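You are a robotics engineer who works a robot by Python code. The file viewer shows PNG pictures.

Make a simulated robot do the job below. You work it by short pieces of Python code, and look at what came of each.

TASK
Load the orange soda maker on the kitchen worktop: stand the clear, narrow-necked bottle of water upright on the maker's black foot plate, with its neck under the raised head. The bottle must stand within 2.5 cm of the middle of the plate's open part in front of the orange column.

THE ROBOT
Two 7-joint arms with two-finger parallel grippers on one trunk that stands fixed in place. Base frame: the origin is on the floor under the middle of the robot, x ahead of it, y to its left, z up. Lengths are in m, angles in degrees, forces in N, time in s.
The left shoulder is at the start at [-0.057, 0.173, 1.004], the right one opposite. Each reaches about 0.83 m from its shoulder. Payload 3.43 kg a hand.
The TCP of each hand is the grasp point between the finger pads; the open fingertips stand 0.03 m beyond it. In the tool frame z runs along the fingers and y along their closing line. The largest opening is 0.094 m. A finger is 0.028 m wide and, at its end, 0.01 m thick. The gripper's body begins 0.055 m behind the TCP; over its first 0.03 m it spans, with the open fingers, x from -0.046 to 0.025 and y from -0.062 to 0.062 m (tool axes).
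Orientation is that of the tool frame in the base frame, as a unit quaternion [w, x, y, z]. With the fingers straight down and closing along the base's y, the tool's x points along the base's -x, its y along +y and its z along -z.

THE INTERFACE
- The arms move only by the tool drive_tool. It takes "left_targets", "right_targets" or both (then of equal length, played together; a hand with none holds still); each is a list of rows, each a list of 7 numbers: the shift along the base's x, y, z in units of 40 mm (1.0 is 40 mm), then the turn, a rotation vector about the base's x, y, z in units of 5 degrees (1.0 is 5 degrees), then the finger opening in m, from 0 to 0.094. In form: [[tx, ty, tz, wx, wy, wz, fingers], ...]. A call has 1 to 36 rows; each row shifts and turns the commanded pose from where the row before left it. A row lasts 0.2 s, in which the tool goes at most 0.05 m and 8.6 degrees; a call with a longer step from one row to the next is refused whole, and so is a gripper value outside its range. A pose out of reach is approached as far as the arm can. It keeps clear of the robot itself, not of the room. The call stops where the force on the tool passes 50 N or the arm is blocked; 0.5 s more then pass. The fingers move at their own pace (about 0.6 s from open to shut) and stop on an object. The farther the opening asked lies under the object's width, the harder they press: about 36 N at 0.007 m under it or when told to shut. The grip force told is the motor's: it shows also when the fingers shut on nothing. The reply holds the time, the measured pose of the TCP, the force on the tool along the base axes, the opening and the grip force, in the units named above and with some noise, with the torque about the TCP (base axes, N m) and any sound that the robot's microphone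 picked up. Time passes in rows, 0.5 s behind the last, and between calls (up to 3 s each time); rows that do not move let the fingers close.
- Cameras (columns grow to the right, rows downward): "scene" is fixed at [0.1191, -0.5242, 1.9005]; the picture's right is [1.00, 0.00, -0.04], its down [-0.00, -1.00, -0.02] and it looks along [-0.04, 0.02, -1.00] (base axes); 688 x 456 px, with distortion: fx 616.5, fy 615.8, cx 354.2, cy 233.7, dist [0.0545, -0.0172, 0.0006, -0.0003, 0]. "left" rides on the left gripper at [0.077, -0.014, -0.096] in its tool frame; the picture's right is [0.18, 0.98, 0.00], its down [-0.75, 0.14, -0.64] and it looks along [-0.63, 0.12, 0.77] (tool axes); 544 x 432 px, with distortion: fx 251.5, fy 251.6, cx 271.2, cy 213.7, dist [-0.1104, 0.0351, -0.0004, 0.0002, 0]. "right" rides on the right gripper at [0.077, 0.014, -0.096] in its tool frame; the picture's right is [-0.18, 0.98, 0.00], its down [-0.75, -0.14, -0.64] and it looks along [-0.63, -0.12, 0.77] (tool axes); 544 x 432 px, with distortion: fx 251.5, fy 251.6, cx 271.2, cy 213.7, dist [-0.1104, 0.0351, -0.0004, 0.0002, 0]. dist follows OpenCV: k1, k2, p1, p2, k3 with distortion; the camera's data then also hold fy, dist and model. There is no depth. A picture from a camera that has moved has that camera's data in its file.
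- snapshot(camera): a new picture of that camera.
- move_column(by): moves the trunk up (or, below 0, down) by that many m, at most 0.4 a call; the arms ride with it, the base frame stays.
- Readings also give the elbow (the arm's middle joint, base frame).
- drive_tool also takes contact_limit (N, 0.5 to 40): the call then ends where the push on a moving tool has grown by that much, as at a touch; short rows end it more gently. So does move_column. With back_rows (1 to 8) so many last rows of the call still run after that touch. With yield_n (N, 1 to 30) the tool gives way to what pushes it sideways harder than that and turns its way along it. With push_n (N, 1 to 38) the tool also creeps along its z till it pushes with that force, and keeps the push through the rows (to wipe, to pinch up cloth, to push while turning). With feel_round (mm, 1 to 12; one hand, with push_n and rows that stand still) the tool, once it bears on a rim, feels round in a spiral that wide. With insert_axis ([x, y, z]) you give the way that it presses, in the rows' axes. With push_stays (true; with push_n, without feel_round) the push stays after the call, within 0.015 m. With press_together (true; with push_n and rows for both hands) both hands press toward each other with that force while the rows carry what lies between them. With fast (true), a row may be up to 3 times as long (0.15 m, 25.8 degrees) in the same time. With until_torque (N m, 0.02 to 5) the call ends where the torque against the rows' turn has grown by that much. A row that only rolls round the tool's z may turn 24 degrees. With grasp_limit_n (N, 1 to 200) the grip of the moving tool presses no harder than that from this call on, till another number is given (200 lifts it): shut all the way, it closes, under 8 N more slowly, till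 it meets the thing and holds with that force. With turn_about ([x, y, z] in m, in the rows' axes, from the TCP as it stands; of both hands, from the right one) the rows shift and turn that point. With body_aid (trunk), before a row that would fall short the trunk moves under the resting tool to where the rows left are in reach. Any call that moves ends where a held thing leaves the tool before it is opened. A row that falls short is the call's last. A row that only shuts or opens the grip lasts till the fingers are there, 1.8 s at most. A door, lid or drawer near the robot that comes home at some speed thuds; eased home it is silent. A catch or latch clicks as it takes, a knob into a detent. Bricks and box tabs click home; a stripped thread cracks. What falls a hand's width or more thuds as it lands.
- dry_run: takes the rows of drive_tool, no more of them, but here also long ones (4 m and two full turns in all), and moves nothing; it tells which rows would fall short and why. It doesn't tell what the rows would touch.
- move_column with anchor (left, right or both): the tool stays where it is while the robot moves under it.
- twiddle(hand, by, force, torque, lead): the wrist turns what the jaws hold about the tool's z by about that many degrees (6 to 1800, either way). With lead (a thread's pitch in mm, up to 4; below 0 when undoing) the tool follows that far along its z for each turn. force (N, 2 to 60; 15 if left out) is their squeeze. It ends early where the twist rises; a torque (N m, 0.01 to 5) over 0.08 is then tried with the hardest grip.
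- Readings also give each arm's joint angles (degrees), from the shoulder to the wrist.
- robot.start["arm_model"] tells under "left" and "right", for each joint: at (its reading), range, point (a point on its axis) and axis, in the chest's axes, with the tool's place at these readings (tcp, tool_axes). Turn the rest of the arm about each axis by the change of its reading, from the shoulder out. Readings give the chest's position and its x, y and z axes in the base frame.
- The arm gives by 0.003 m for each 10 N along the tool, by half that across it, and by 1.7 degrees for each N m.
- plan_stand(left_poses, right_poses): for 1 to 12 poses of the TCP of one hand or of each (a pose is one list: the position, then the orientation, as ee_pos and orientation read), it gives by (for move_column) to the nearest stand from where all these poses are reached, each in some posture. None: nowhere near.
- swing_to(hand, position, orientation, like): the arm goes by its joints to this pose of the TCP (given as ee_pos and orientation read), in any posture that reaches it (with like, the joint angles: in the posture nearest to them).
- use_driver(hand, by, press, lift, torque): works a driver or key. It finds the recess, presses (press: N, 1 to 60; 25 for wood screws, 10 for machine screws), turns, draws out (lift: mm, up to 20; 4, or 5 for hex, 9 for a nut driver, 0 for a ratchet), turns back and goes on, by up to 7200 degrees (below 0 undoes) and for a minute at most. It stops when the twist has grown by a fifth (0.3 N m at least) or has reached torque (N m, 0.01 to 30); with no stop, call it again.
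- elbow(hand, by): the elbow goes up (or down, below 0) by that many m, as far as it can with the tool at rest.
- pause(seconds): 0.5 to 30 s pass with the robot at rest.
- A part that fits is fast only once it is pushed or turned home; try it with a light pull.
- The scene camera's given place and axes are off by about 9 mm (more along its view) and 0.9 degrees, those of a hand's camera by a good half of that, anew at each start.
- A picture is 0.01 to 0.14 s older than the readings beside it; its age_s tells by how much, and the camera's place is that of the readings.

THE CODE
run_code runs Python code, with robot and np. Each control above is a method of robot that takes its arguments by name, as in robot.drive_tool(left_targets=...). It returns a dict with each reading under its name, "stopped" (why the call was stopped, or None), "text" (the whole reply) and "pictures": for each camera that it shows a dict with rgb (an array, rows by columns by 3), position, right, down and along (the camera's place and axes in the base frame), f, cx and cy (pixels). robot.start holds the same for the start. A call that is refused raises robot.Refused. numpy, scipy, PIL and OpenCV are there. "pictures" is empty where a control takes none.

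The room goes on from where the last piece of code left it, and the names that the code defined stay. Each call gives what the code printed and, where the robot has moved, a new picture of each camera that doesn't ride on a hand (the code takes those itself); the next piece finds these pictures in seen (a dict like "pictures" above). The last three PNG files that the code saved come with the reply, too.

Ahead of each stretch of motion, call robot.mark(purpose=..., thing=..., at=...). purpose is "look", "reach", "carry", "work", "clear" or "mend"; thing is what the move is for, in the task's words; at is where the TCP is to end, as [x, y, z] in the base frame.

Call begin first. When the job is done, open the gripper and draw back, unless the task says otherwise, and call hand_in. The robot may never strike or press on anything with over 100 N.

Request:
begin()

```text
The code runs in /workdir/runs/start0.
t: 0.0
left_ee_pos: [0.296, -0.0331, 1.1395]
left_orientation: [0.0, 0.0, 1.0, -0.001]
left_ft_force: [0.0, -0.4, 0.3]
left_torque: [-0.04, 0.0, -0.01]
left_grip_width: 0.094
left_finger_force: 0.0
left_joint angles: [-46.9, 20.2, 0.6, 76.3, -19.8, 92.7, 46.8]
left_elbow: [0.0825, 0.1712, 1.295]
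right_ee_pos: [0.2384, -0.2757, 1.2628]
right_orientation: [0.0, -0.001, 1.0, 0.0]
right_ft_force: [0.2, 0.1, 0.7]
right_torque: [-0.03, -0.01, -0.01]
right_grip_width: 0.0941
right_finger_force: 0.0
right_joint angles: [17.7, -7.7, 28.7, 66.4, -19.2, 114.5, 0.5]
right_elbow: [-0.022, -0.2643, 1.3129]
trunk travel left (down, up): [-0.281, 0.054]
chest position: [-0.0865, -0.0002, 1.0094]
chest axes: [[0.9899, 0.0, -0.1421], [0.0, 1.0, 0.0], [0.1421, 0.0, 0.9899]]
at 0 s; pictures: scene
```

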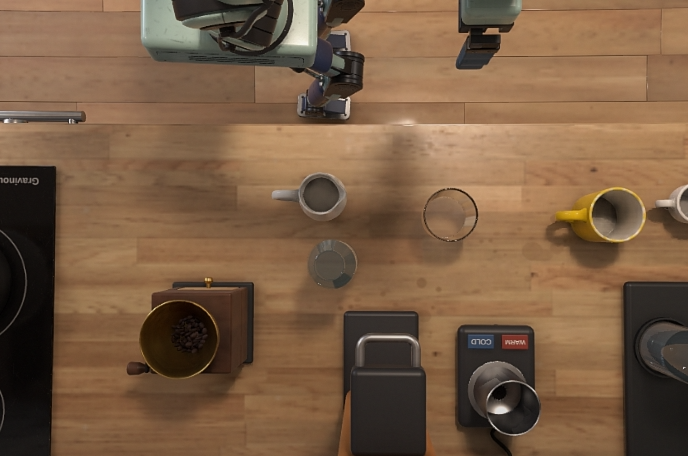

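```python
from PIL import Image
import cv2, json
s=robot.start
print(s.keys())
print(s['text'])
print(s['arm_model'])
p=s['pictures']['scene']
print({k:v for k,v in p.items() if k!='rgb'})
Image.fromarray(p['rgb']).resize((688*2,456*2),Image.LANCZOS).save('scene.png')
for c in ['left','right']:
    r=robot.snapshot(camera=c)
    q=r['pictures'][c]
    print({k:v for k,v in q.items() if k!='rgb'})
    Image.fromarray(q['rgb']).resize((544*2,432*2),Image.LANCZOS).save(c+'.png')
```

```text
dict_keys(['stopped', 'text', 't', 'left_ee_pos', 'left_orientation', 'left_ft_force', 'left_torque', 'left_grip_width', 'left_finger_force', 'left_joint angles', 'left_elbow', 'right_ee_pos', 'right_orientation', 'right_ft_force', 'right_torque', 'right_grip_width', 'right_finger_force', 'right_joint angles', 'right_elbow', 'trunk travel left (down, up)', 'chest position', 'chest axes', 'pictures', 'arm_model'])
t: 0.0
left_ee_pos: [0.296, -0.0331, 1.1395]
left_orientation: [0.0, 0.0, 1.0, -0.001]
left_ft_force: [0.0, -0.4, 0.3]
left_torque: [-0.04, 0.0, -0.01]
left_grip_width: 0.094
left_finger_force: 0.0
left_joint angles: [-46.9, 20.2, 0.6, 76.3, -19.8, 92.7, 46.8]
left_elbow: [0.0825, 0.1712, 1.295]
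right_ee_pos: [0.2384, -0.2757, 1.2628]
right_orientation: [0.0, -0.001, 1.0, 0.0]
right_ft_force: [0.2, 0.1, 0.7]
right_torque: [-0.03, -0.01, -0.01]
right_grip_width: 0.0941
right_finger_force: 0.0
right_joint angles: [17.7, -7.7, 28.7, 66.4, -19.2, 114.5, 0.5]
right_elbow: [-0.022, -0.2643, 1.3129]
trunk travel left (down, up): [-0.281, 0.054]
chest position: [-0.0865, -0.0002, 1.0094]
chest axes: [[0.9899, 0.0, -0.1421], [0.0, 1.0, 0.0], [0.1421, 0.0, 0.9899]]
{'left': {'at': [-46.93, 20.17, 0.64, 76.35, -19.76, 92.74, 46.76], 'range': [[-129.0, 129.0], [-84.0, 118.0], [-147.0, 147.0], [2.0, 147.0], [-164.0, 164.0], [-115.0, 115.0], [-172.0, 172.0]], 'point': [[0.03, 0.1192, -0.1485], [0.03, 0.1734, 0.0], [0.0528, 0.1817, 0.0936], [0.1284, 0.1736, 0.3091], [0.1951, 0.1137, 0.357], [0.3307, -0.0335, 0.3863], [0.3407, -0.0335, 0.317]], 'axis': [[0.0, 0.3429, 0.9394], [0.7305, 0.6415, -0.2342], [-0.2355, -0.0853, -0.9681], [0.7376, 0.6329, -0.2352], [-0.6705, 0.7276, -0.1448], [0.7211, 0.6851, 0.1036], [-0.1423, 0.0001, 0.9898]], 'slides': [False, False, False, False, False, False, False], 'tcp': [0.3599, -0.0336, 0.1834], 'tool_axes': [[-0.9898, -0.0001, -0.1423], [-0.0001, 1.0, -0.0001], [0.1423, -0.0001, -0.9898]]}, 'right': {'at': [17.73, -7.68, 28.7, 66.4, -19.19, 114.47, 0.54], 'range': [[-129.0, 129.0], [-84.0, 118.0], [-147.0, 147.0], [2.0, 147.0], [-164.0, 164.0], [-115.0, 115.0], [-172.0, 172.0]], 'point': [[0.03, -0.1192, -0.1485], [0.03, -0.1734, 0.0], [0.0177, -0.2026, 0.0914], [0.0235, -0.2657, 0.3109], [0.0857, -0.2767, 0.3905], [0.2561, -0.275, 0.4998], [0.266, -0.275, 0.4305]], 'axis': [[0.0, 0.3429, -0.9394], [0.3045, 0.8948, 0.3266], [-0.1273, -0.3016, 0.9449], [-0.1861, 0.943, 0.2759], [0.8418, 0.0082, 0.5397], [-0.0093, 1.0, -0.0008], [0.1425, 0.0005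, -0.9898]], 'slides': [False, False, False, False, False, False, False], 'tcp': [0.2853, -0.2749, 0.2968], 'tool_axes': [[-0.9898, 0.0002, -0.1425], [0.0001, 1.0, 0.0005], [0.1425, 0.0005, -0.9898]]}}
{'position': array([ 0.1191, -0.5242,  1.9005]), 'right': array([ 0.9993,  0.    , -0.0369]), 'down': array([-8.000e-04, -9.998e-01, -2.210e-02]), 'along': array([-0.0369,  0.0222, -0.9991]), 'f': 616.5, 'cx': 354.2, 'cy': 233.7, 'fy': 615.8, 'dist': array([ 0.0545, -0.0172,  0.0006, -0.0003,  0.    ]), 'model': 'radial', 'age_s': 0.092}
{'position': array([ 0.218 , -0.0479,  1.2353]), 'right': array([-0.1848,  0.9828, -0.0015]), 'down': array([0.7525, 0.1425, 0.643 ]), 'along': array([ 0.6321,  0.1177, -0.7659]), 'f': 251.5, 'cx': 271.2, 'cy': 213.7, 'fy': 251.6, 'dist': array([-0.1104,  0.0351, -0.0004,  0.0002,  0.    ]), 'model': 'radial', 'age_s': 0.092}
{'position': array([ 0.161 , -0.2586,  1.3575]), 'right': array([0.1841, 0.9829, 0.0015]), 'down': array([ 0.7528, -0.1419,  0.6428]), 'along': array([ 0.632 , -0.1172, -0.7661]), 'f': 251.5, 'cx': 271.2, 'cy': 213.7, 'fy': 251.6, 'dist': array([-0.1104,  0.0351, -0.0004,  0.0002,  0.    ]), 'model': 'radial', 'age_s': 0.094}
at 0 s; pictures: scene.png, left.png, right.png
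```

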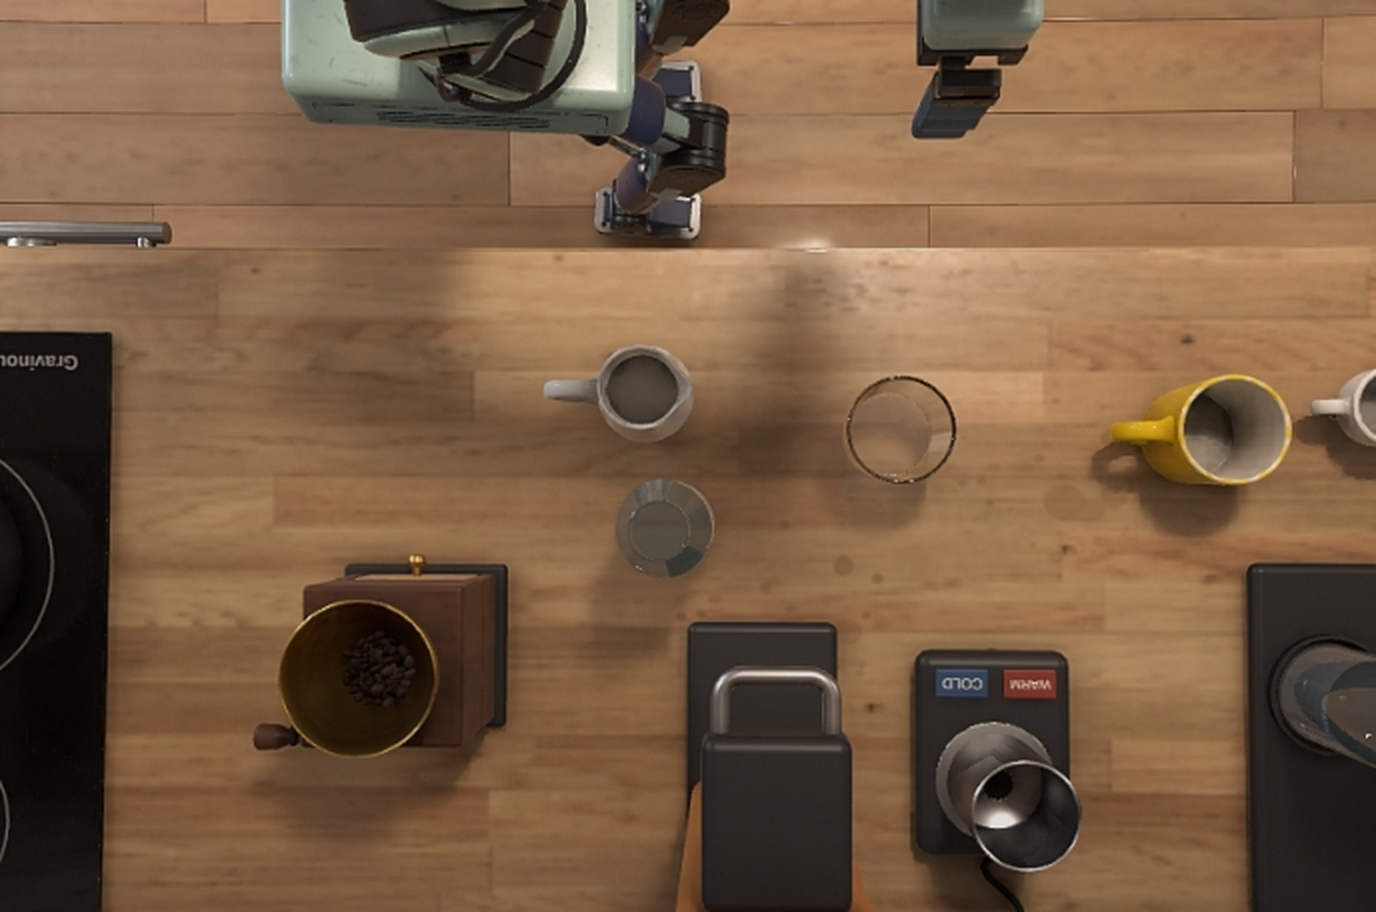

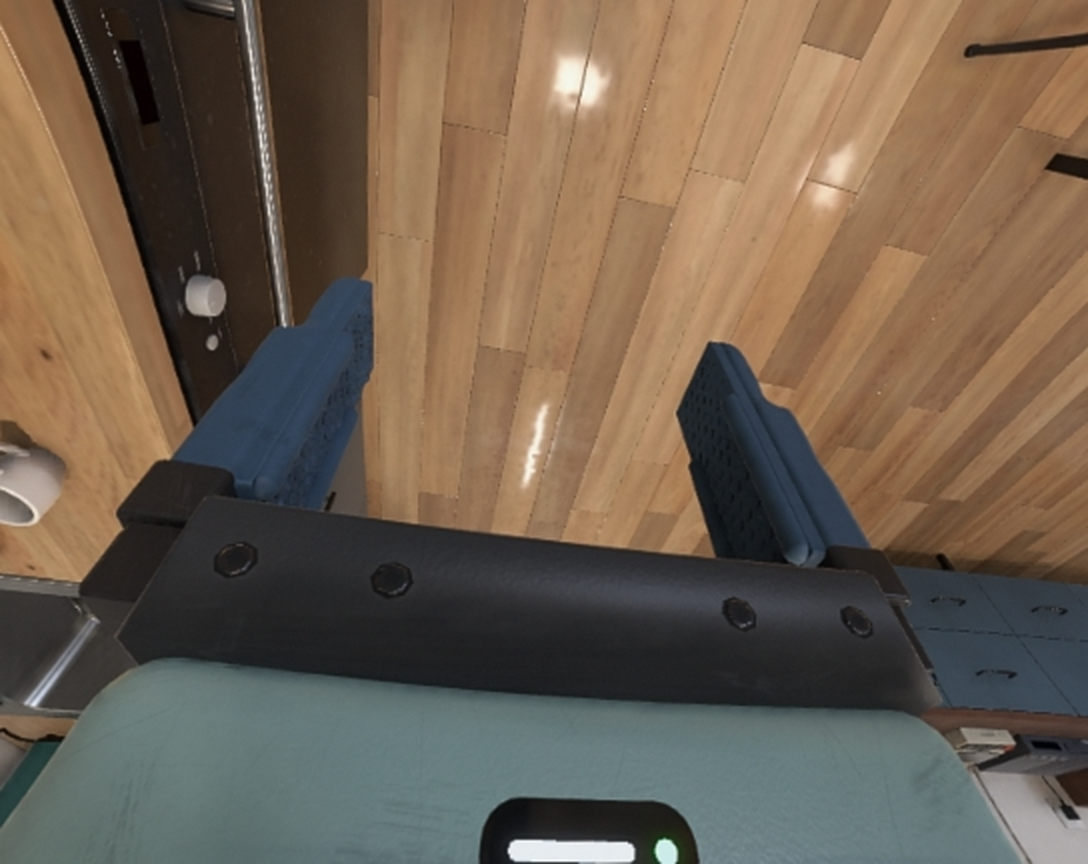

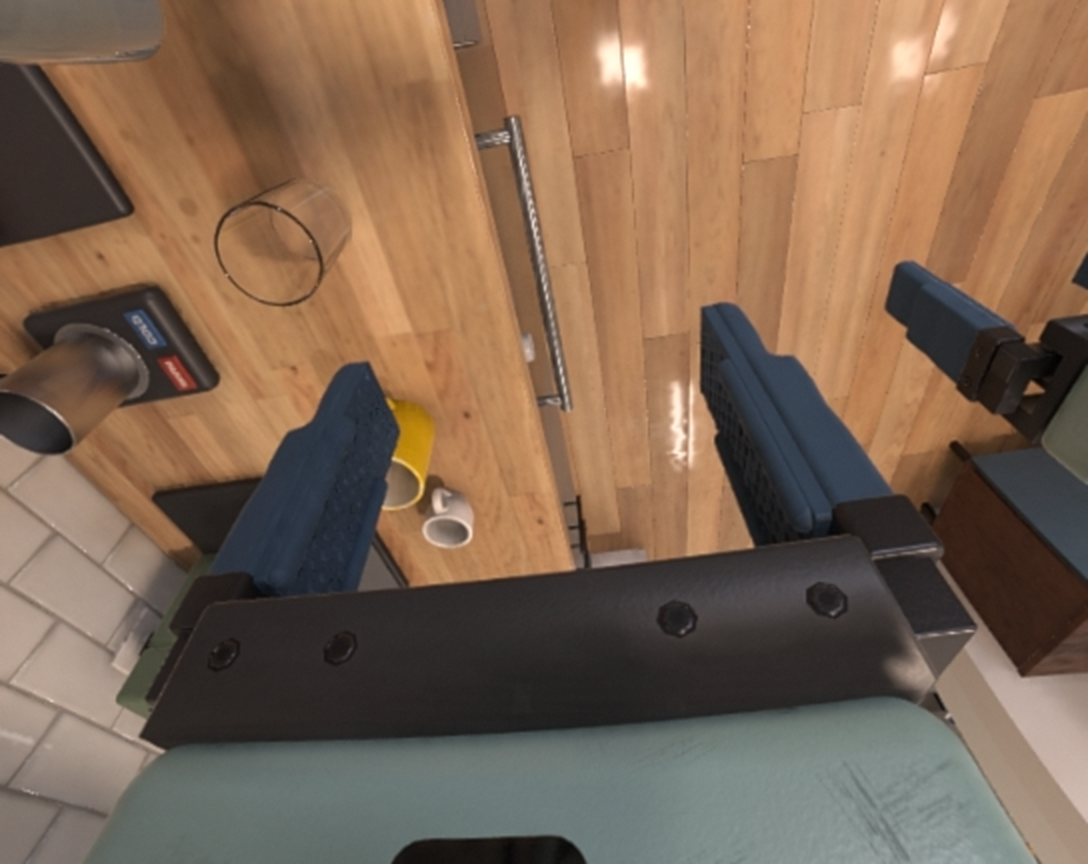

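```python
S0=robot.snapshot(camera='scene')['pictures']['scene']
R0=robot.snapshot(camera='right')['pictures']['right']
def K(p): return np.array([[p['f'],0,p['cx']],[0,p.get('fy',p['f']),p['cy']],[0,0,1.]])
def ray(p,u,v):
    n=cv2.undistortPointsIter(np.array([[[u,v]]],float),K(p),np.array(p['dist'],float),None,None,(cv2.TERM_CRITERIA_COUNT|cv2.TERM_CRITERIA_EPS,100,1e-9))[0,0]
    d=n[0]*np.array(p['right'])+n[1]*np.array(p['down'])+np.array(p['along'])
    return np.array(p['position']),d/np.linalg.norm(d)
def onz(p,u,v,z):
    o,d=ray(p,u,v); return o+d*(z-o[2])/d[2]
def proj(p,X):
    X=np.atleast_2d(np.array(X,float))-p['position']
    c=np.stack([X@p['right'],X@p['down'],X@p['along']],1)
    uv,_=cv2.projectPoints(c,np.zeros(3),np.zeros(3),K(p),np.array(p['dist'],float))
    return uv[:,0,:]
def tri(obs):
    A=np.zeros((3,3));b=np.zeros(3);rs=[]
    for p,u,v in obs:
        o,d=ray(p,u,v);M=np.eye(3)-np.outer(d,d);A+=M;b+=M@o;rs.append((o,M))
    X=np.linalg.solve(A,b)
    return X,[float(np.linalg.norm(M@(X-o))) for o,M in rs]
def crop(p,box,sc,name,grid=10):
    x0,y0,x1,y1=box
    rgb=p['rgb'] if isinstance(p,dict) else p
    im=cv2.resize(np.ascontiguousarray(rgb[y0:y1,x0:x1]),None,fx=sc,fy=sc,interpolation=cv2.INTER_CUBIC)
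    for x in range((x0//grid+1)*grid,x1,grid):
        X=int((x-x0+.5)*sc); cv2.line(im,(X,0),(X,8),(0,255,0),1); cv2.putText(im,str(x),(X-12,20),0,0.35,(0,255,0),1)
    for y in range((y0//grid+1)*grid,y1,grid):
        Y=int((y-y0+.5)*sc); cv2.line(im,(0,Y),(8,Y),(0,255,0),1); cv2.putText(im,str(y),(10,Y+4),0,0.35,(0,255,0),1)
    Image.fromarray(im).save(name)
    return im
crop(S0,(260,160,400,300),7,'a.png')
crop(S0,(320,300,560,456),5,'b.png')
crop(R0,(0,0,200,240),4,'c.png')
```

```text
at 0 s; pictures: a.png, b.png, c.png
```

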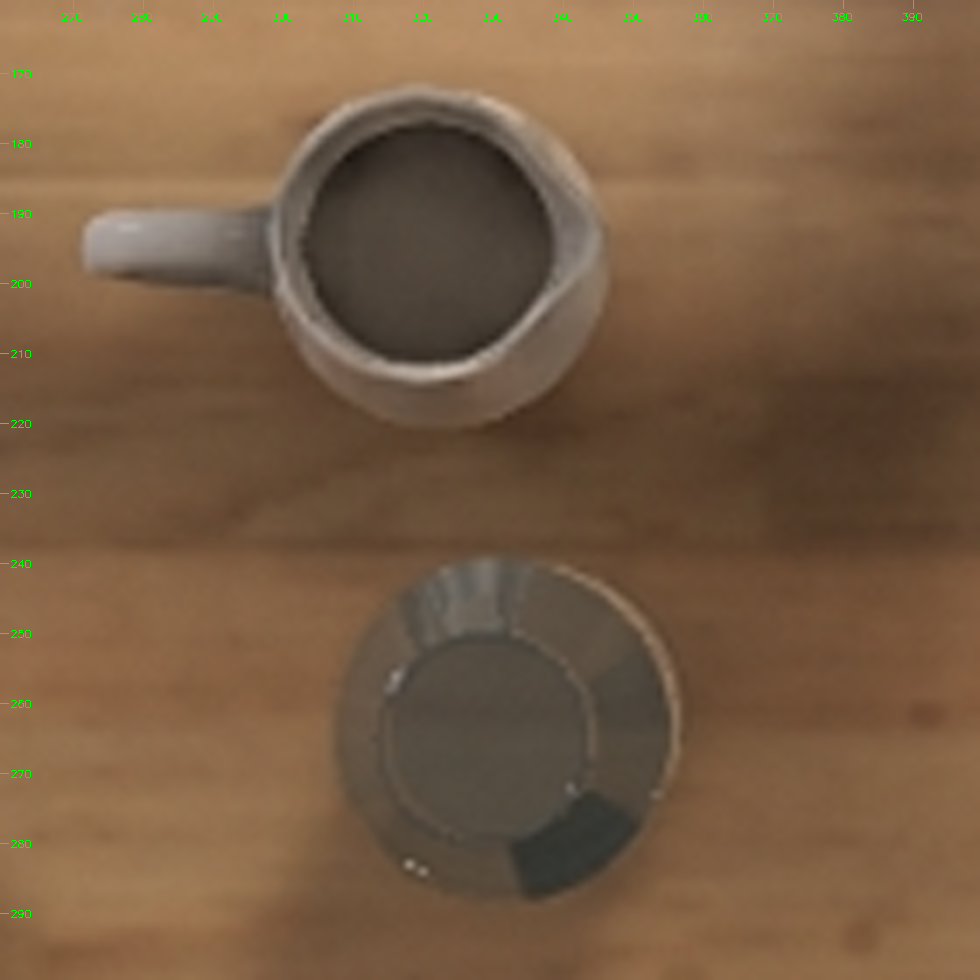

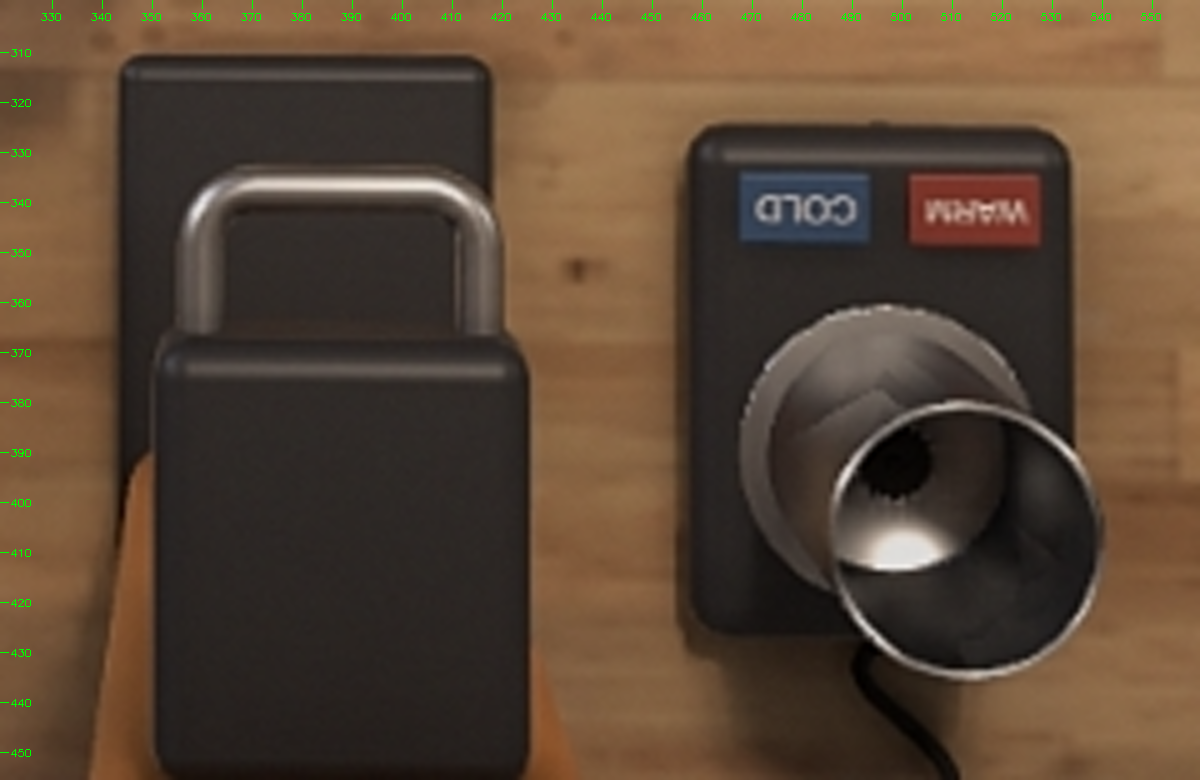

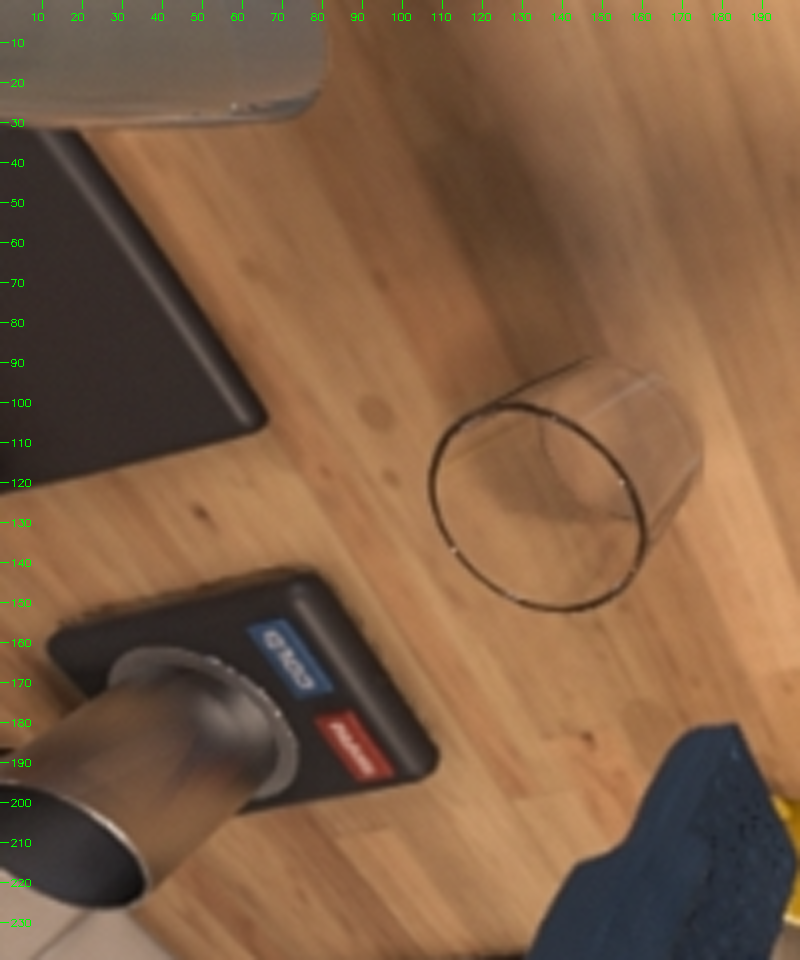

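```python
pairs={'knot1':((435,353.3),(49.7,127.6)),'spot':((421.3,282.3),(93.8,102.5)),'spot2':((438.5,288.5),(97.3,118.7)),'knot2':((532,274),(146.3,183.6)),
'warm_c':((514.6,341.5),(88,185.5)),'cold_c':((480.5,341),(71.8,163.8)),'plate_corner':((417.5,312),(66,105)),'glassrim':((450.5,214.3),(134,126))}
for k,(a,b) in pairs.items():
    print(k,tri([(S0,*a),(R0,*b)]))
for z in (0.88,0.9,0.92):
    print(z,'bottle',onz(S0,332.3,263.5,z+0.12),'neck',onz(S0,329.3,264.8,z+0.2),'jug',onz(S0,322,197,z+0.05),'edge',onz(S0,350,124,z),'plate',onz(S0,343.5,311,z+.015),onz(S0,418,311,z+.015))
crop(S0,(400,150,600,320),5,'a.png')
```

```text
knot1 (array([ 0.2231553 , -0.68847784,  0.92684436]), [0.013742053351292348, 0.01374205335129229])
spot (array([ 0.2024143 , -0.57799808,  0.92629245]), [0.01381647642342258, 0.013816476423422555])
spot2 (array([ 0.22862367, -0.58688197,  0.92900825]), [0.013510818390064893, 0.013510818390064789])
knot2 (array([ 0.36928346, -0.56037384,  0.93751871]), [0.012688340486070544, 0.012688340486070404])
warm_c (array([ 0.33643391, -0.66178076,  0.96242345]), [0.012205078577798368, 0.012205078577798392])
cold_c (array([ 0.28676284, -0.66232592,  0.96196203]), [0.01274906147018767, 0.01274906147018766])
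plate_corner (array([ 0.19506059, -0.62428288,  0.93257769]), [0.012960725686915506, 0.012960725686915493])
glassrim (array([ 0.23581332, -0.47448632,  1.01443604]), [0.011818092154318218, 0.011818092154318314])
0.88 bottle [ 0.05380578 -0.54779046  1.        ] neck [ 0.05560466 -0.54742927  1.08      ] jug [ 0.03233834 -0.44451089  0.93      ] edge [ 0.07443443 -0.31899718  0.88      ] plate [ 0.06454685 -0.62780378  0.895     ] [ 0.18535421 -0.62727835  0.895     ]
0.9 bottle [ 0.05525596 -0.54726652  1.02      ] neck [ 0.05715238 -0.54686305  1.1       ] jug [ 0.03412632 -0.44615312  0.95      ] edge [ 0.0753098  -0.32301879  0.9       ] plate [ 0.06563194 -0.62574304  0.915     ] [ 0.18403637 -0.62522806  0.915     ]
0.92 bottle [ 0.05670614 -0.54674258  1.04      ] neck [ 0.0587001  -0.54629682  1.12      ] jug [ 0.0359143  -0.44779534  0.97      ] edge [ 0.07618517 -0.32704041  0.92      ] plate [ 0.06671704 -0.6236823   0.935     ] [ 0.18271854 -0.62317777  0.935     ]
at 0 s; pictures: a.png
```

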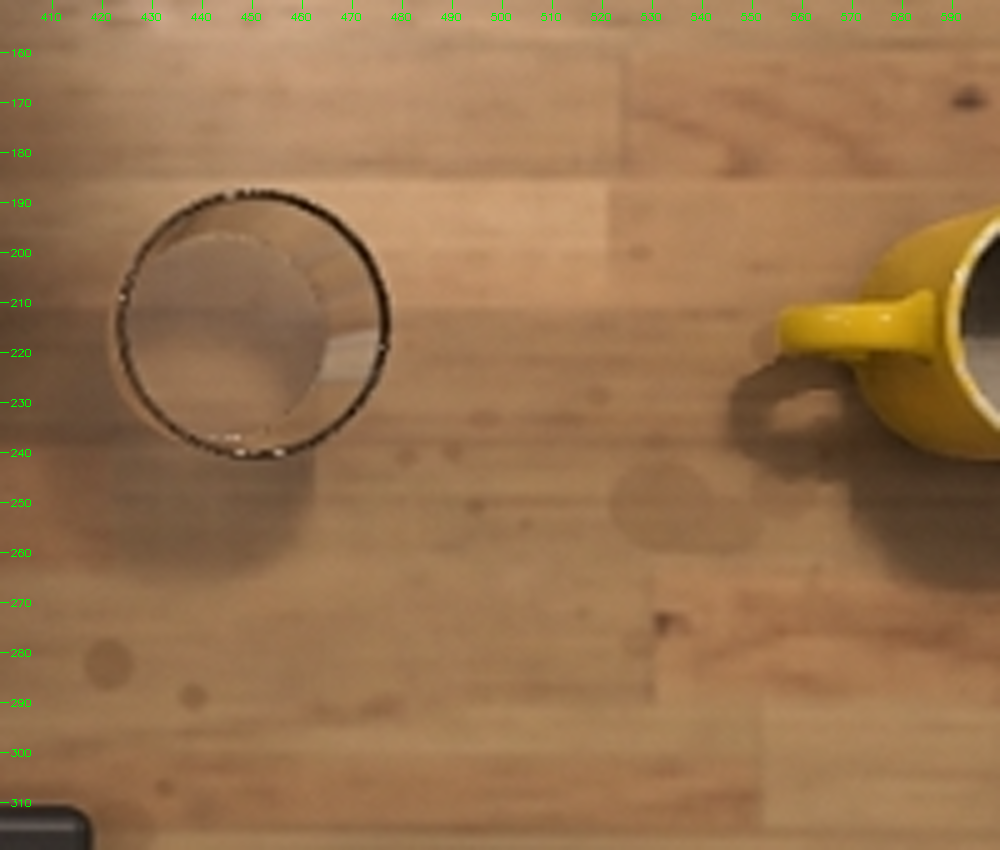

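```python
from scipy.spatial.transform import Rotation as Rot, Slerp
def q2R(q): return Rot.from_quat([q[1],q[2],q[3],q[0]])
def R2q(R):
    q=R.as_quat(); return [float(q[3]),float(q[0]),float(q[1]),float(q[2])]
def side(yaw,pitch,flip=False):
    # yaw: 0 = fingers along -y, positive = turned about +z (toward +x); pitch: down
    y=np.radians(yaw);p=np.radians(pitch)
    h=np.array([np.sin(y),-np.cos(y),0])
    z=h*np.cos(p)+np.array([0,0,-np.sin(p)])
    x=h*np.sin(p)+np.array([0,0,np.cos(p)])
    if flip: x=-x
    return Rot.from_matrix(np.stack([x,np.cross(z,x),z],1))
P0=np.array(s['right_ee_pos']);Q0=q2R(s['right_orientation'])
def row(p0,R0_,p1,R1,g): return list((np.array(p1)-p0)/0.04)+list(np.degrees((R1*R0_.inv()).as_rotvec())/5)+[g]
for yaw in (-40,-20,0,20):
  for pitch in (0,15,30,45):
    R=side(yaw,pitch); z=R.as_matrix()[:,2]
    g=np.array([0.07,-0.547,1.04]); pre=g-0.09*z; pl=np.array([0.135,-0.68,1.06])
    r=robot.plan_stand(right_poses=[list(map(float,x))+R2q(R) for x in (pre,g,pl)])
    print(yaw,pitch,r['text'].replace('\n',' | '))
```

```text
-40 0 by: 0.0
-40 15 by: 0.0
-40 30 by: 0.0
-40 45 by: 0.0
-20 0 by: 0.0
-20 15 by: 0.0
-20 30 by: 0.0
-20 45 by: 0.0
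0 0 by: -0.2
0 15 by: -0.1
0 30 by: 0.0
0 45 by: 0.0
20 0 by: -0.2
20 15 by: -0.2
20 30 by: -0.1
20 45 by: 0.0
at 0 s; pictures: scene
```

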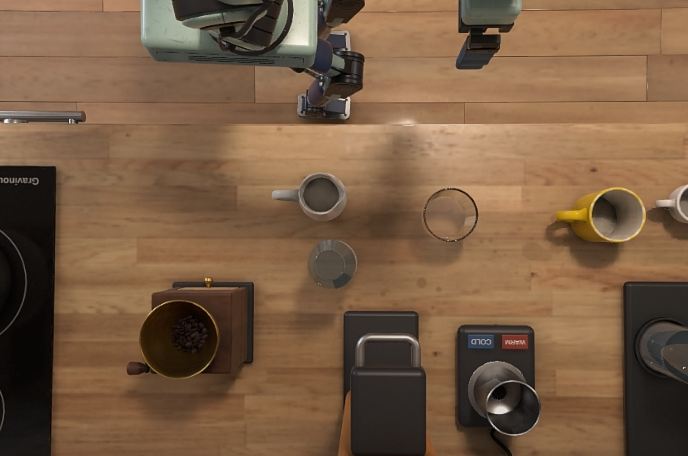

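```python
for yaw in (-40,-25,-10,0):
  for pitch in (0,15,25,35):
    R=side(yaw,pitch); z=R.as_matrix()[:,2]
    g=np.array([0.07,-0.547,1.05]); pre=g-0.10*z+[0,0,0.04]; pl=np.array([0.135,-0.68,1.07])
    rows=[row(P0,Q0,pre,R,0.094),row(pre,R,g,R,0.094),row(g,R,pl,R,0.094)]
    try:
        r=robot.dry_run(right_targets=[[float(v) for v in x] for x in rows])
        print(yaw,pitch,r['text'].replace('\n',' | '))
    except robot.Refused as e: print(yaw,pitch,'ref',e)
print(r.keys())
```

```text
-40 0 right hand would fall short: row 2, 3 (row 2: joint 1 at its end (1 is at the shoulder); short by 0.049 m and 1.0 degrees; another posture of the arm reaches the last pose; with body_aid the robot looks for a place from which the rows are in reach)
-40 15 every row is in reach
-40 25 every row is in reach
-40 35 every row is in reach
-25 0 every row is in reach
-25 15 every row is in reach
-25 25 every row is in reach
-25 35 every row is in reach
-10 0 right hand would fall short: row 1, 2 (row 1: joint 4 at its end (1 is at the shoulder); short by 0.021 m and 8.0 degrees; another posture of the arm reaches the last pose; with body_aid the robot looks for a place from which the rows are in reach)
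-10 15 every row is in reach
-10 25 every row is in reach
-10 35 every row is in reach
0 0 right hand would fall short: row 1, 2, 3 (row 1: joint 4 at its end (1 is at the shoulder); short by 0.046 m and 18.0 degrees; another posture of the arm reaches the last pose; with body_aid the robot looks for a place from which the rows are in reach)
0 15 right hand would fall short: row 1, 2 (row 1: joint 4 at its end (1 is at the shoulder); short by 0.016 m and 6.0 degrees; another posture of the arm reaches the last pose; with body_aid the robot looks for a place from which the rows are in reach)
0 25 every row is in reach
0 35 every row is in reach
dict_keys(['stopped', 'text', 'every row is in reach', 'pictures'])
at 0 s; pictures: scene
```

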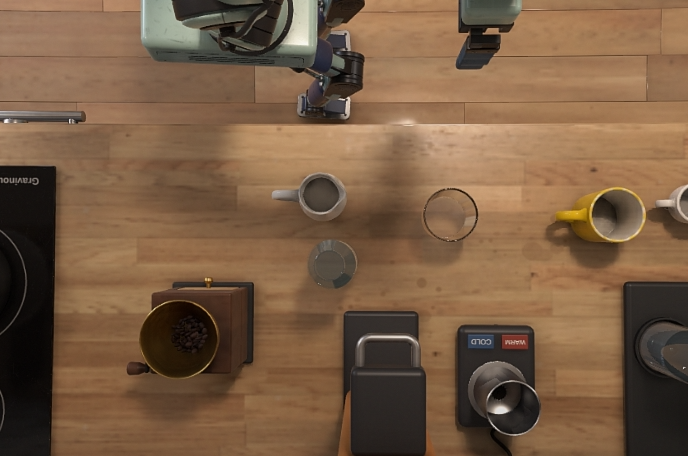

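```python
from scipy.optimize import least_squares
AM=s['arm_model']['right']
CP=np.array(s['chest position']);CA=np.array(s['chest axes']).T
def fk(q,CP=CP,CA=CA):
    R=np.eye(3);t=np.zeros(3);pts=[]
    for i in range(7):
        p=np.array(AM['point'][i]);a=np.array(AM['axis'][i]);a=a/np.linalg.norm(a)
        pts.append(CP+CA@(R@p+t))
        Ri=Rot.from_rotvec(a*np.radians(q[i]-AM['at'][i])).as_matrix()
        t=R@(p-Ri@p)+t;R=R@Ri
    return CP+CA@(R@np.array(AM['tcp'])+t),CA@R@np.array(AM['tool_axes']).T,np.array(pts)
np.set_printoptions(precision=4,suppress=True,linewidth=150)
print(fk(AM['at']))
lo,hi=np.array(AM['range']).T
def ik(p,R,q0):
    def f(q):
        a,b,_=fk(q); return np.r_[(a-p)*100,np.degrees((Rot.from_matrix(b)*R.inv()).as_rotvec())*0.3,(q-q0)*0.003]
    r=least_squares(f,np.clip(q0,lo+.1,hi-.1),bounds=(lo,hi)); return r.x,np.linalg.norm(r.fun[:6])
def follow(way,q):
    q=np.array(q,float)
    for (p0,R0_),(p1,R1) in zip(way[:-1],way[1:]):
        sl=Slerp([0,1],Rot.concatenate([R0_,R1]))
        for t in np.linspace(0,1,9)[1:]:
            q,e=ik(np.array(p0)+(np.array(p1)-p0)*t,sl(t),q)
        pts=fk(q)[2]; print(np.array(p1),q.round(0),round(e,3),'elbow',pts[3],'wrist',pts[5])
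R=side(-20,15)
way=[(P0,Q0),(np.array([0.13,-0.39,1.21]),R),(np.array([0.10,-0.46,1.09]),R),(np.array([0.07,-0.547,1.05]),R),(np.array([0.135,-0.68,1.07]),side(-5,15))]
follow(way,AM['at'])
rows=[row(*a,*b,0.094) for a,b in zip(way[:-1],way[1:])]
print(robot.dry_run(right_targets=[[float(v) for v in x] for x in rows])['text'])
```

```text
(array([ 0.2381, -0.2751,  1.2627]), array([[-1.0001,  0.0002,  0.0004],
       [ 0.0002,  1.    ,  0.0005],
       [-0.0004,  0.0005, -1.0001]]), array([[-0.0779, -0.1194,  0.8581],
       [-0.0568, -0.1736,  1.0051],
       [-0.056 , -0.2028,  1.0974],
       [-0.0191, -0.2659,  1.3138],
       [ 0.0538, -0.2769,  1.3838],
       [ 0.238 , -0.2752,  1.4678],
       [ 0.238 , -0.2752,  1.3978]]))
[ 0.13 -0.39  1.21] [ 59. -38.  46. 122. -66.  86. -72.] 0.001 elbow [-0.0811 -0.1116  1.3226] wrist [ 0.1979 -0.2039  1.2631]
[ 0.1  -0.46  1.09] [ 66. -27.  42. 140. -81.  73. -47.] 0.0 elbow [-0.0385 -0.1607  1.3288] wrist [ 0.1678 -0.2739  1.1431]
[ 0.07  -0.547  1.05 ] [  75.  -17.   32.  138. -101.   64.  -37.] 0.0 elbow [-0.0102 -0.2204  1.3227] wrist [ 0.1378 -0.3609  1.1031]
[ 0.135 -0.68   1.07 ] [  79.   -4.   26.  116. -118.   47.  -44.] 0.0 elbow [ 0.0033 -0.2927  1.3008] wrist [ 0.1523 -0.4826  1.1231]
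every row is in reach
at 0 s; pictures: scene
```

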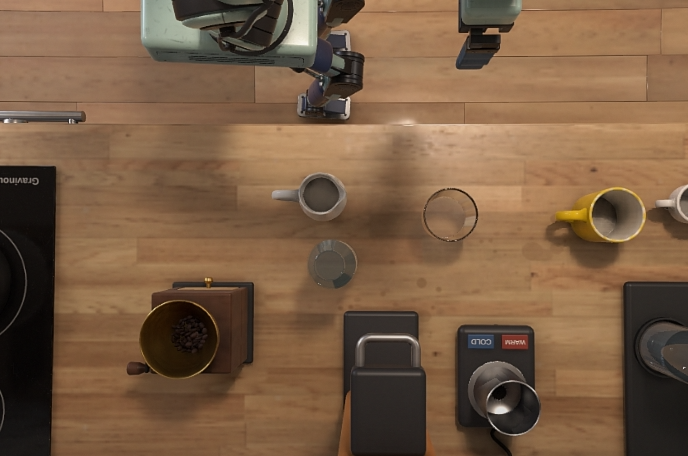

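```python
cmd={'p':P0.copy(),'R':Q0,'g':0.094}
def ease(n,a=0.25):
    t=np.linspace(0,1,1001);v=np.minimum(1,np.minimum(t,1-t)/a);c=np.cumsum(v);c/=c[-1]
    return np.interp(np.linspace(0,1,n+1)[1:],t,c)
def line(p1,R1,n,g=None):
    sl=Slerp([0,1],Rot.concatenate([cmd['R'],R1]));g=cmd['g'] if g is None else g
    return [(cmd['p']+(np.array(p1)-cmd['p'])*t,sl(min(1,t)),g) for t in ease(n)]
def torows(poses):
    p,R=cmd['p'],cmd['R'];rows=[]
    for p1,R1,g in poses:
        rows.append([float(v) for v in row(p,R,p1,R1,g)]);p,R=np.array(p1),R1
    return rows
def run(poses,**kw):
    r=robot.drive_tool(right_targets=torows(poses),**kw)
    cmd['p'],cmd['R'],cmd['g']=np.array(poses[-1][0]),poses[-1][1],poses[-1][2]
    if r['stopped']:
        cmd['p']=np.array(r['right_ee_pos']);cmd['R']=q2R(r['right_orientation'])
    print('\n'.join(l for l in r['text'].split('\n') if not l.startswith('left_')));print('stopped',r['stopped'])
    return r
def big(p,name,sc=2):
    im=p['rgb'] if isinstance(p,dict) else p
    Image.fromarray(im).resize((im.shape[1]*sc,im.shape[0]*sc),Image.LANCZOS).save(name)
poses=line([0.135,-0.39,1.20],side(-20,15),17)
print(robot.dry_run(right_targets=torows(poses))['text'])
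robot.mark(purpose='reach',thing='clear bottle of water',at=[0.07,-0.547,1.05])
r=run(poses)
R1=robot.snapshot(camera='right')['pictures']['right'];big(R1,'a.png')
```

```text
every row is in reach
t: 4.0
right_ee_pos: [0.1352, -0.39, 1.1998]
right_orientation: [-0.499, -0.453, 0.65, -0.35]
right_ft_force: [-0.6, 0.1, 0.0]
right_torque: [0.02, 0.0, 0.01]
right_grip_width: 0.0941
right_finger_force: 0.1
right_joint angles: [64.1, -39.2, 48.7, 122.8, -63.8, 82.2, -71.6]
right_elbow: [-0.0704, -0.096, 1.3193]
right joints allow a turn about the tool's z of: [0.0, -100.0]
trunk travel left (down, up): [-0.281, 0.054]
chest position: [-0.0865, -0.0002, 1.0094]
chest axes: [[0.9899, 0.0, -0.1421], [0.0, 1.0, 0.0], [0.1421, 0.0, 0.9899]]
stopped None
at 4 s; pictures: scene, a.png
```

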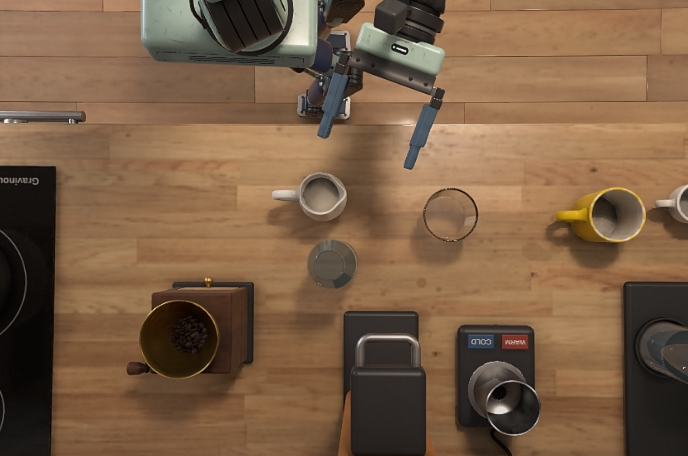

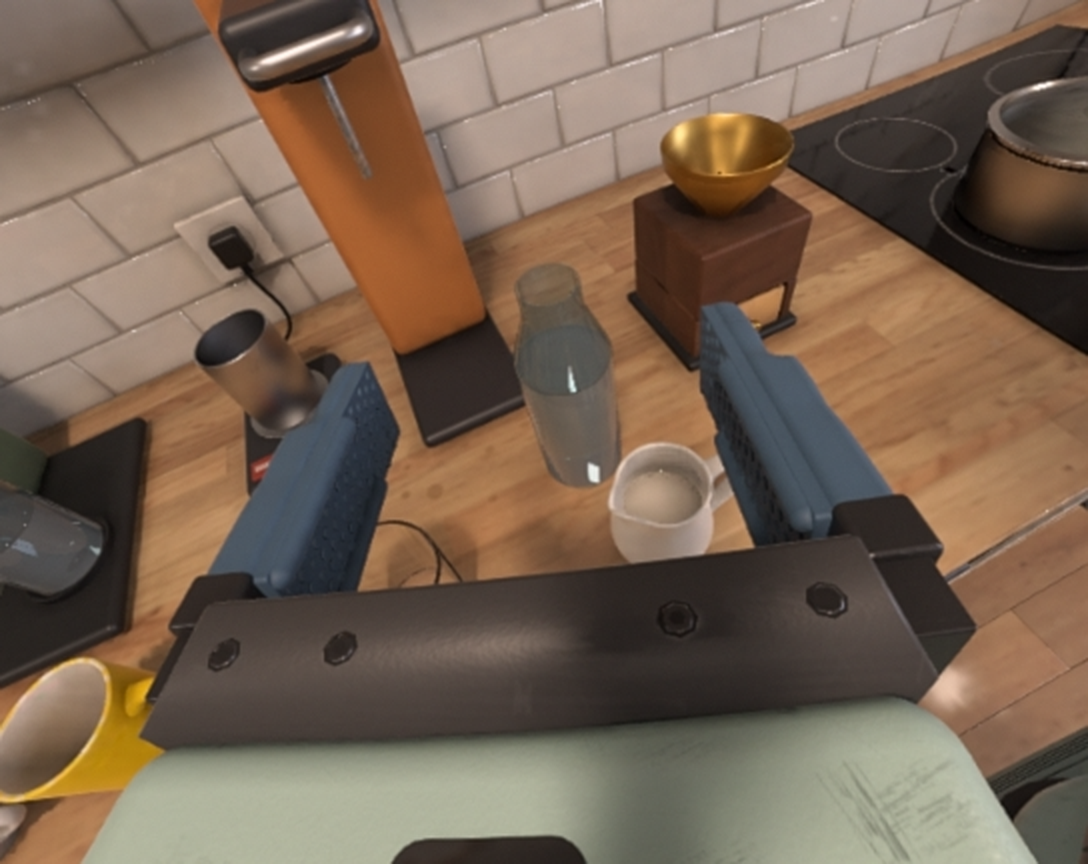

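```python
r1=r
def avg(cam,n=6):
    ps=[robot.snapshot(camera=cam)['pictures'][cam] for _ in range(n)]
    p=dict(ps[-1]);p['rgb']=np.mean([x['rgb'] for x in ps],0).round().astype(np.uint8)
    for k in ('position','right','down','along'): p[k]=np.mean([x[k] for x in ps],0)
    return p
S1=avg('scene');R1=avg('right')
print({k:v for k,v in R1.items() if k!='rgb'})
crop(R1,(90,0,270,130),6,'a.png')
crop(R1,(185,120,380,295),6,'b.png')
crop(S1,(300,0,460,180),6,'c.png')
```

```text
{'position': array([ 0.145 , -0.3153,  1.297 ]), 'right': array([-0.9066,  0.3813, -0.181 ]), 'down': array([ 0.4134,  0.7154, -0.5634]), 'along': array([-0.0853, -0.5855, -0.8062]), 'f': 251.5, 'cx': 271.2, 'cy': 213.7, 'fy': 251.6, 'dist': array([-0.1104,  0.0351, -0.0004,  0.0002,  0.    ]), 'model': 'radial', 'age_s': 0.101}
at 4 s; pictures: a.png, b.png, c.png
```

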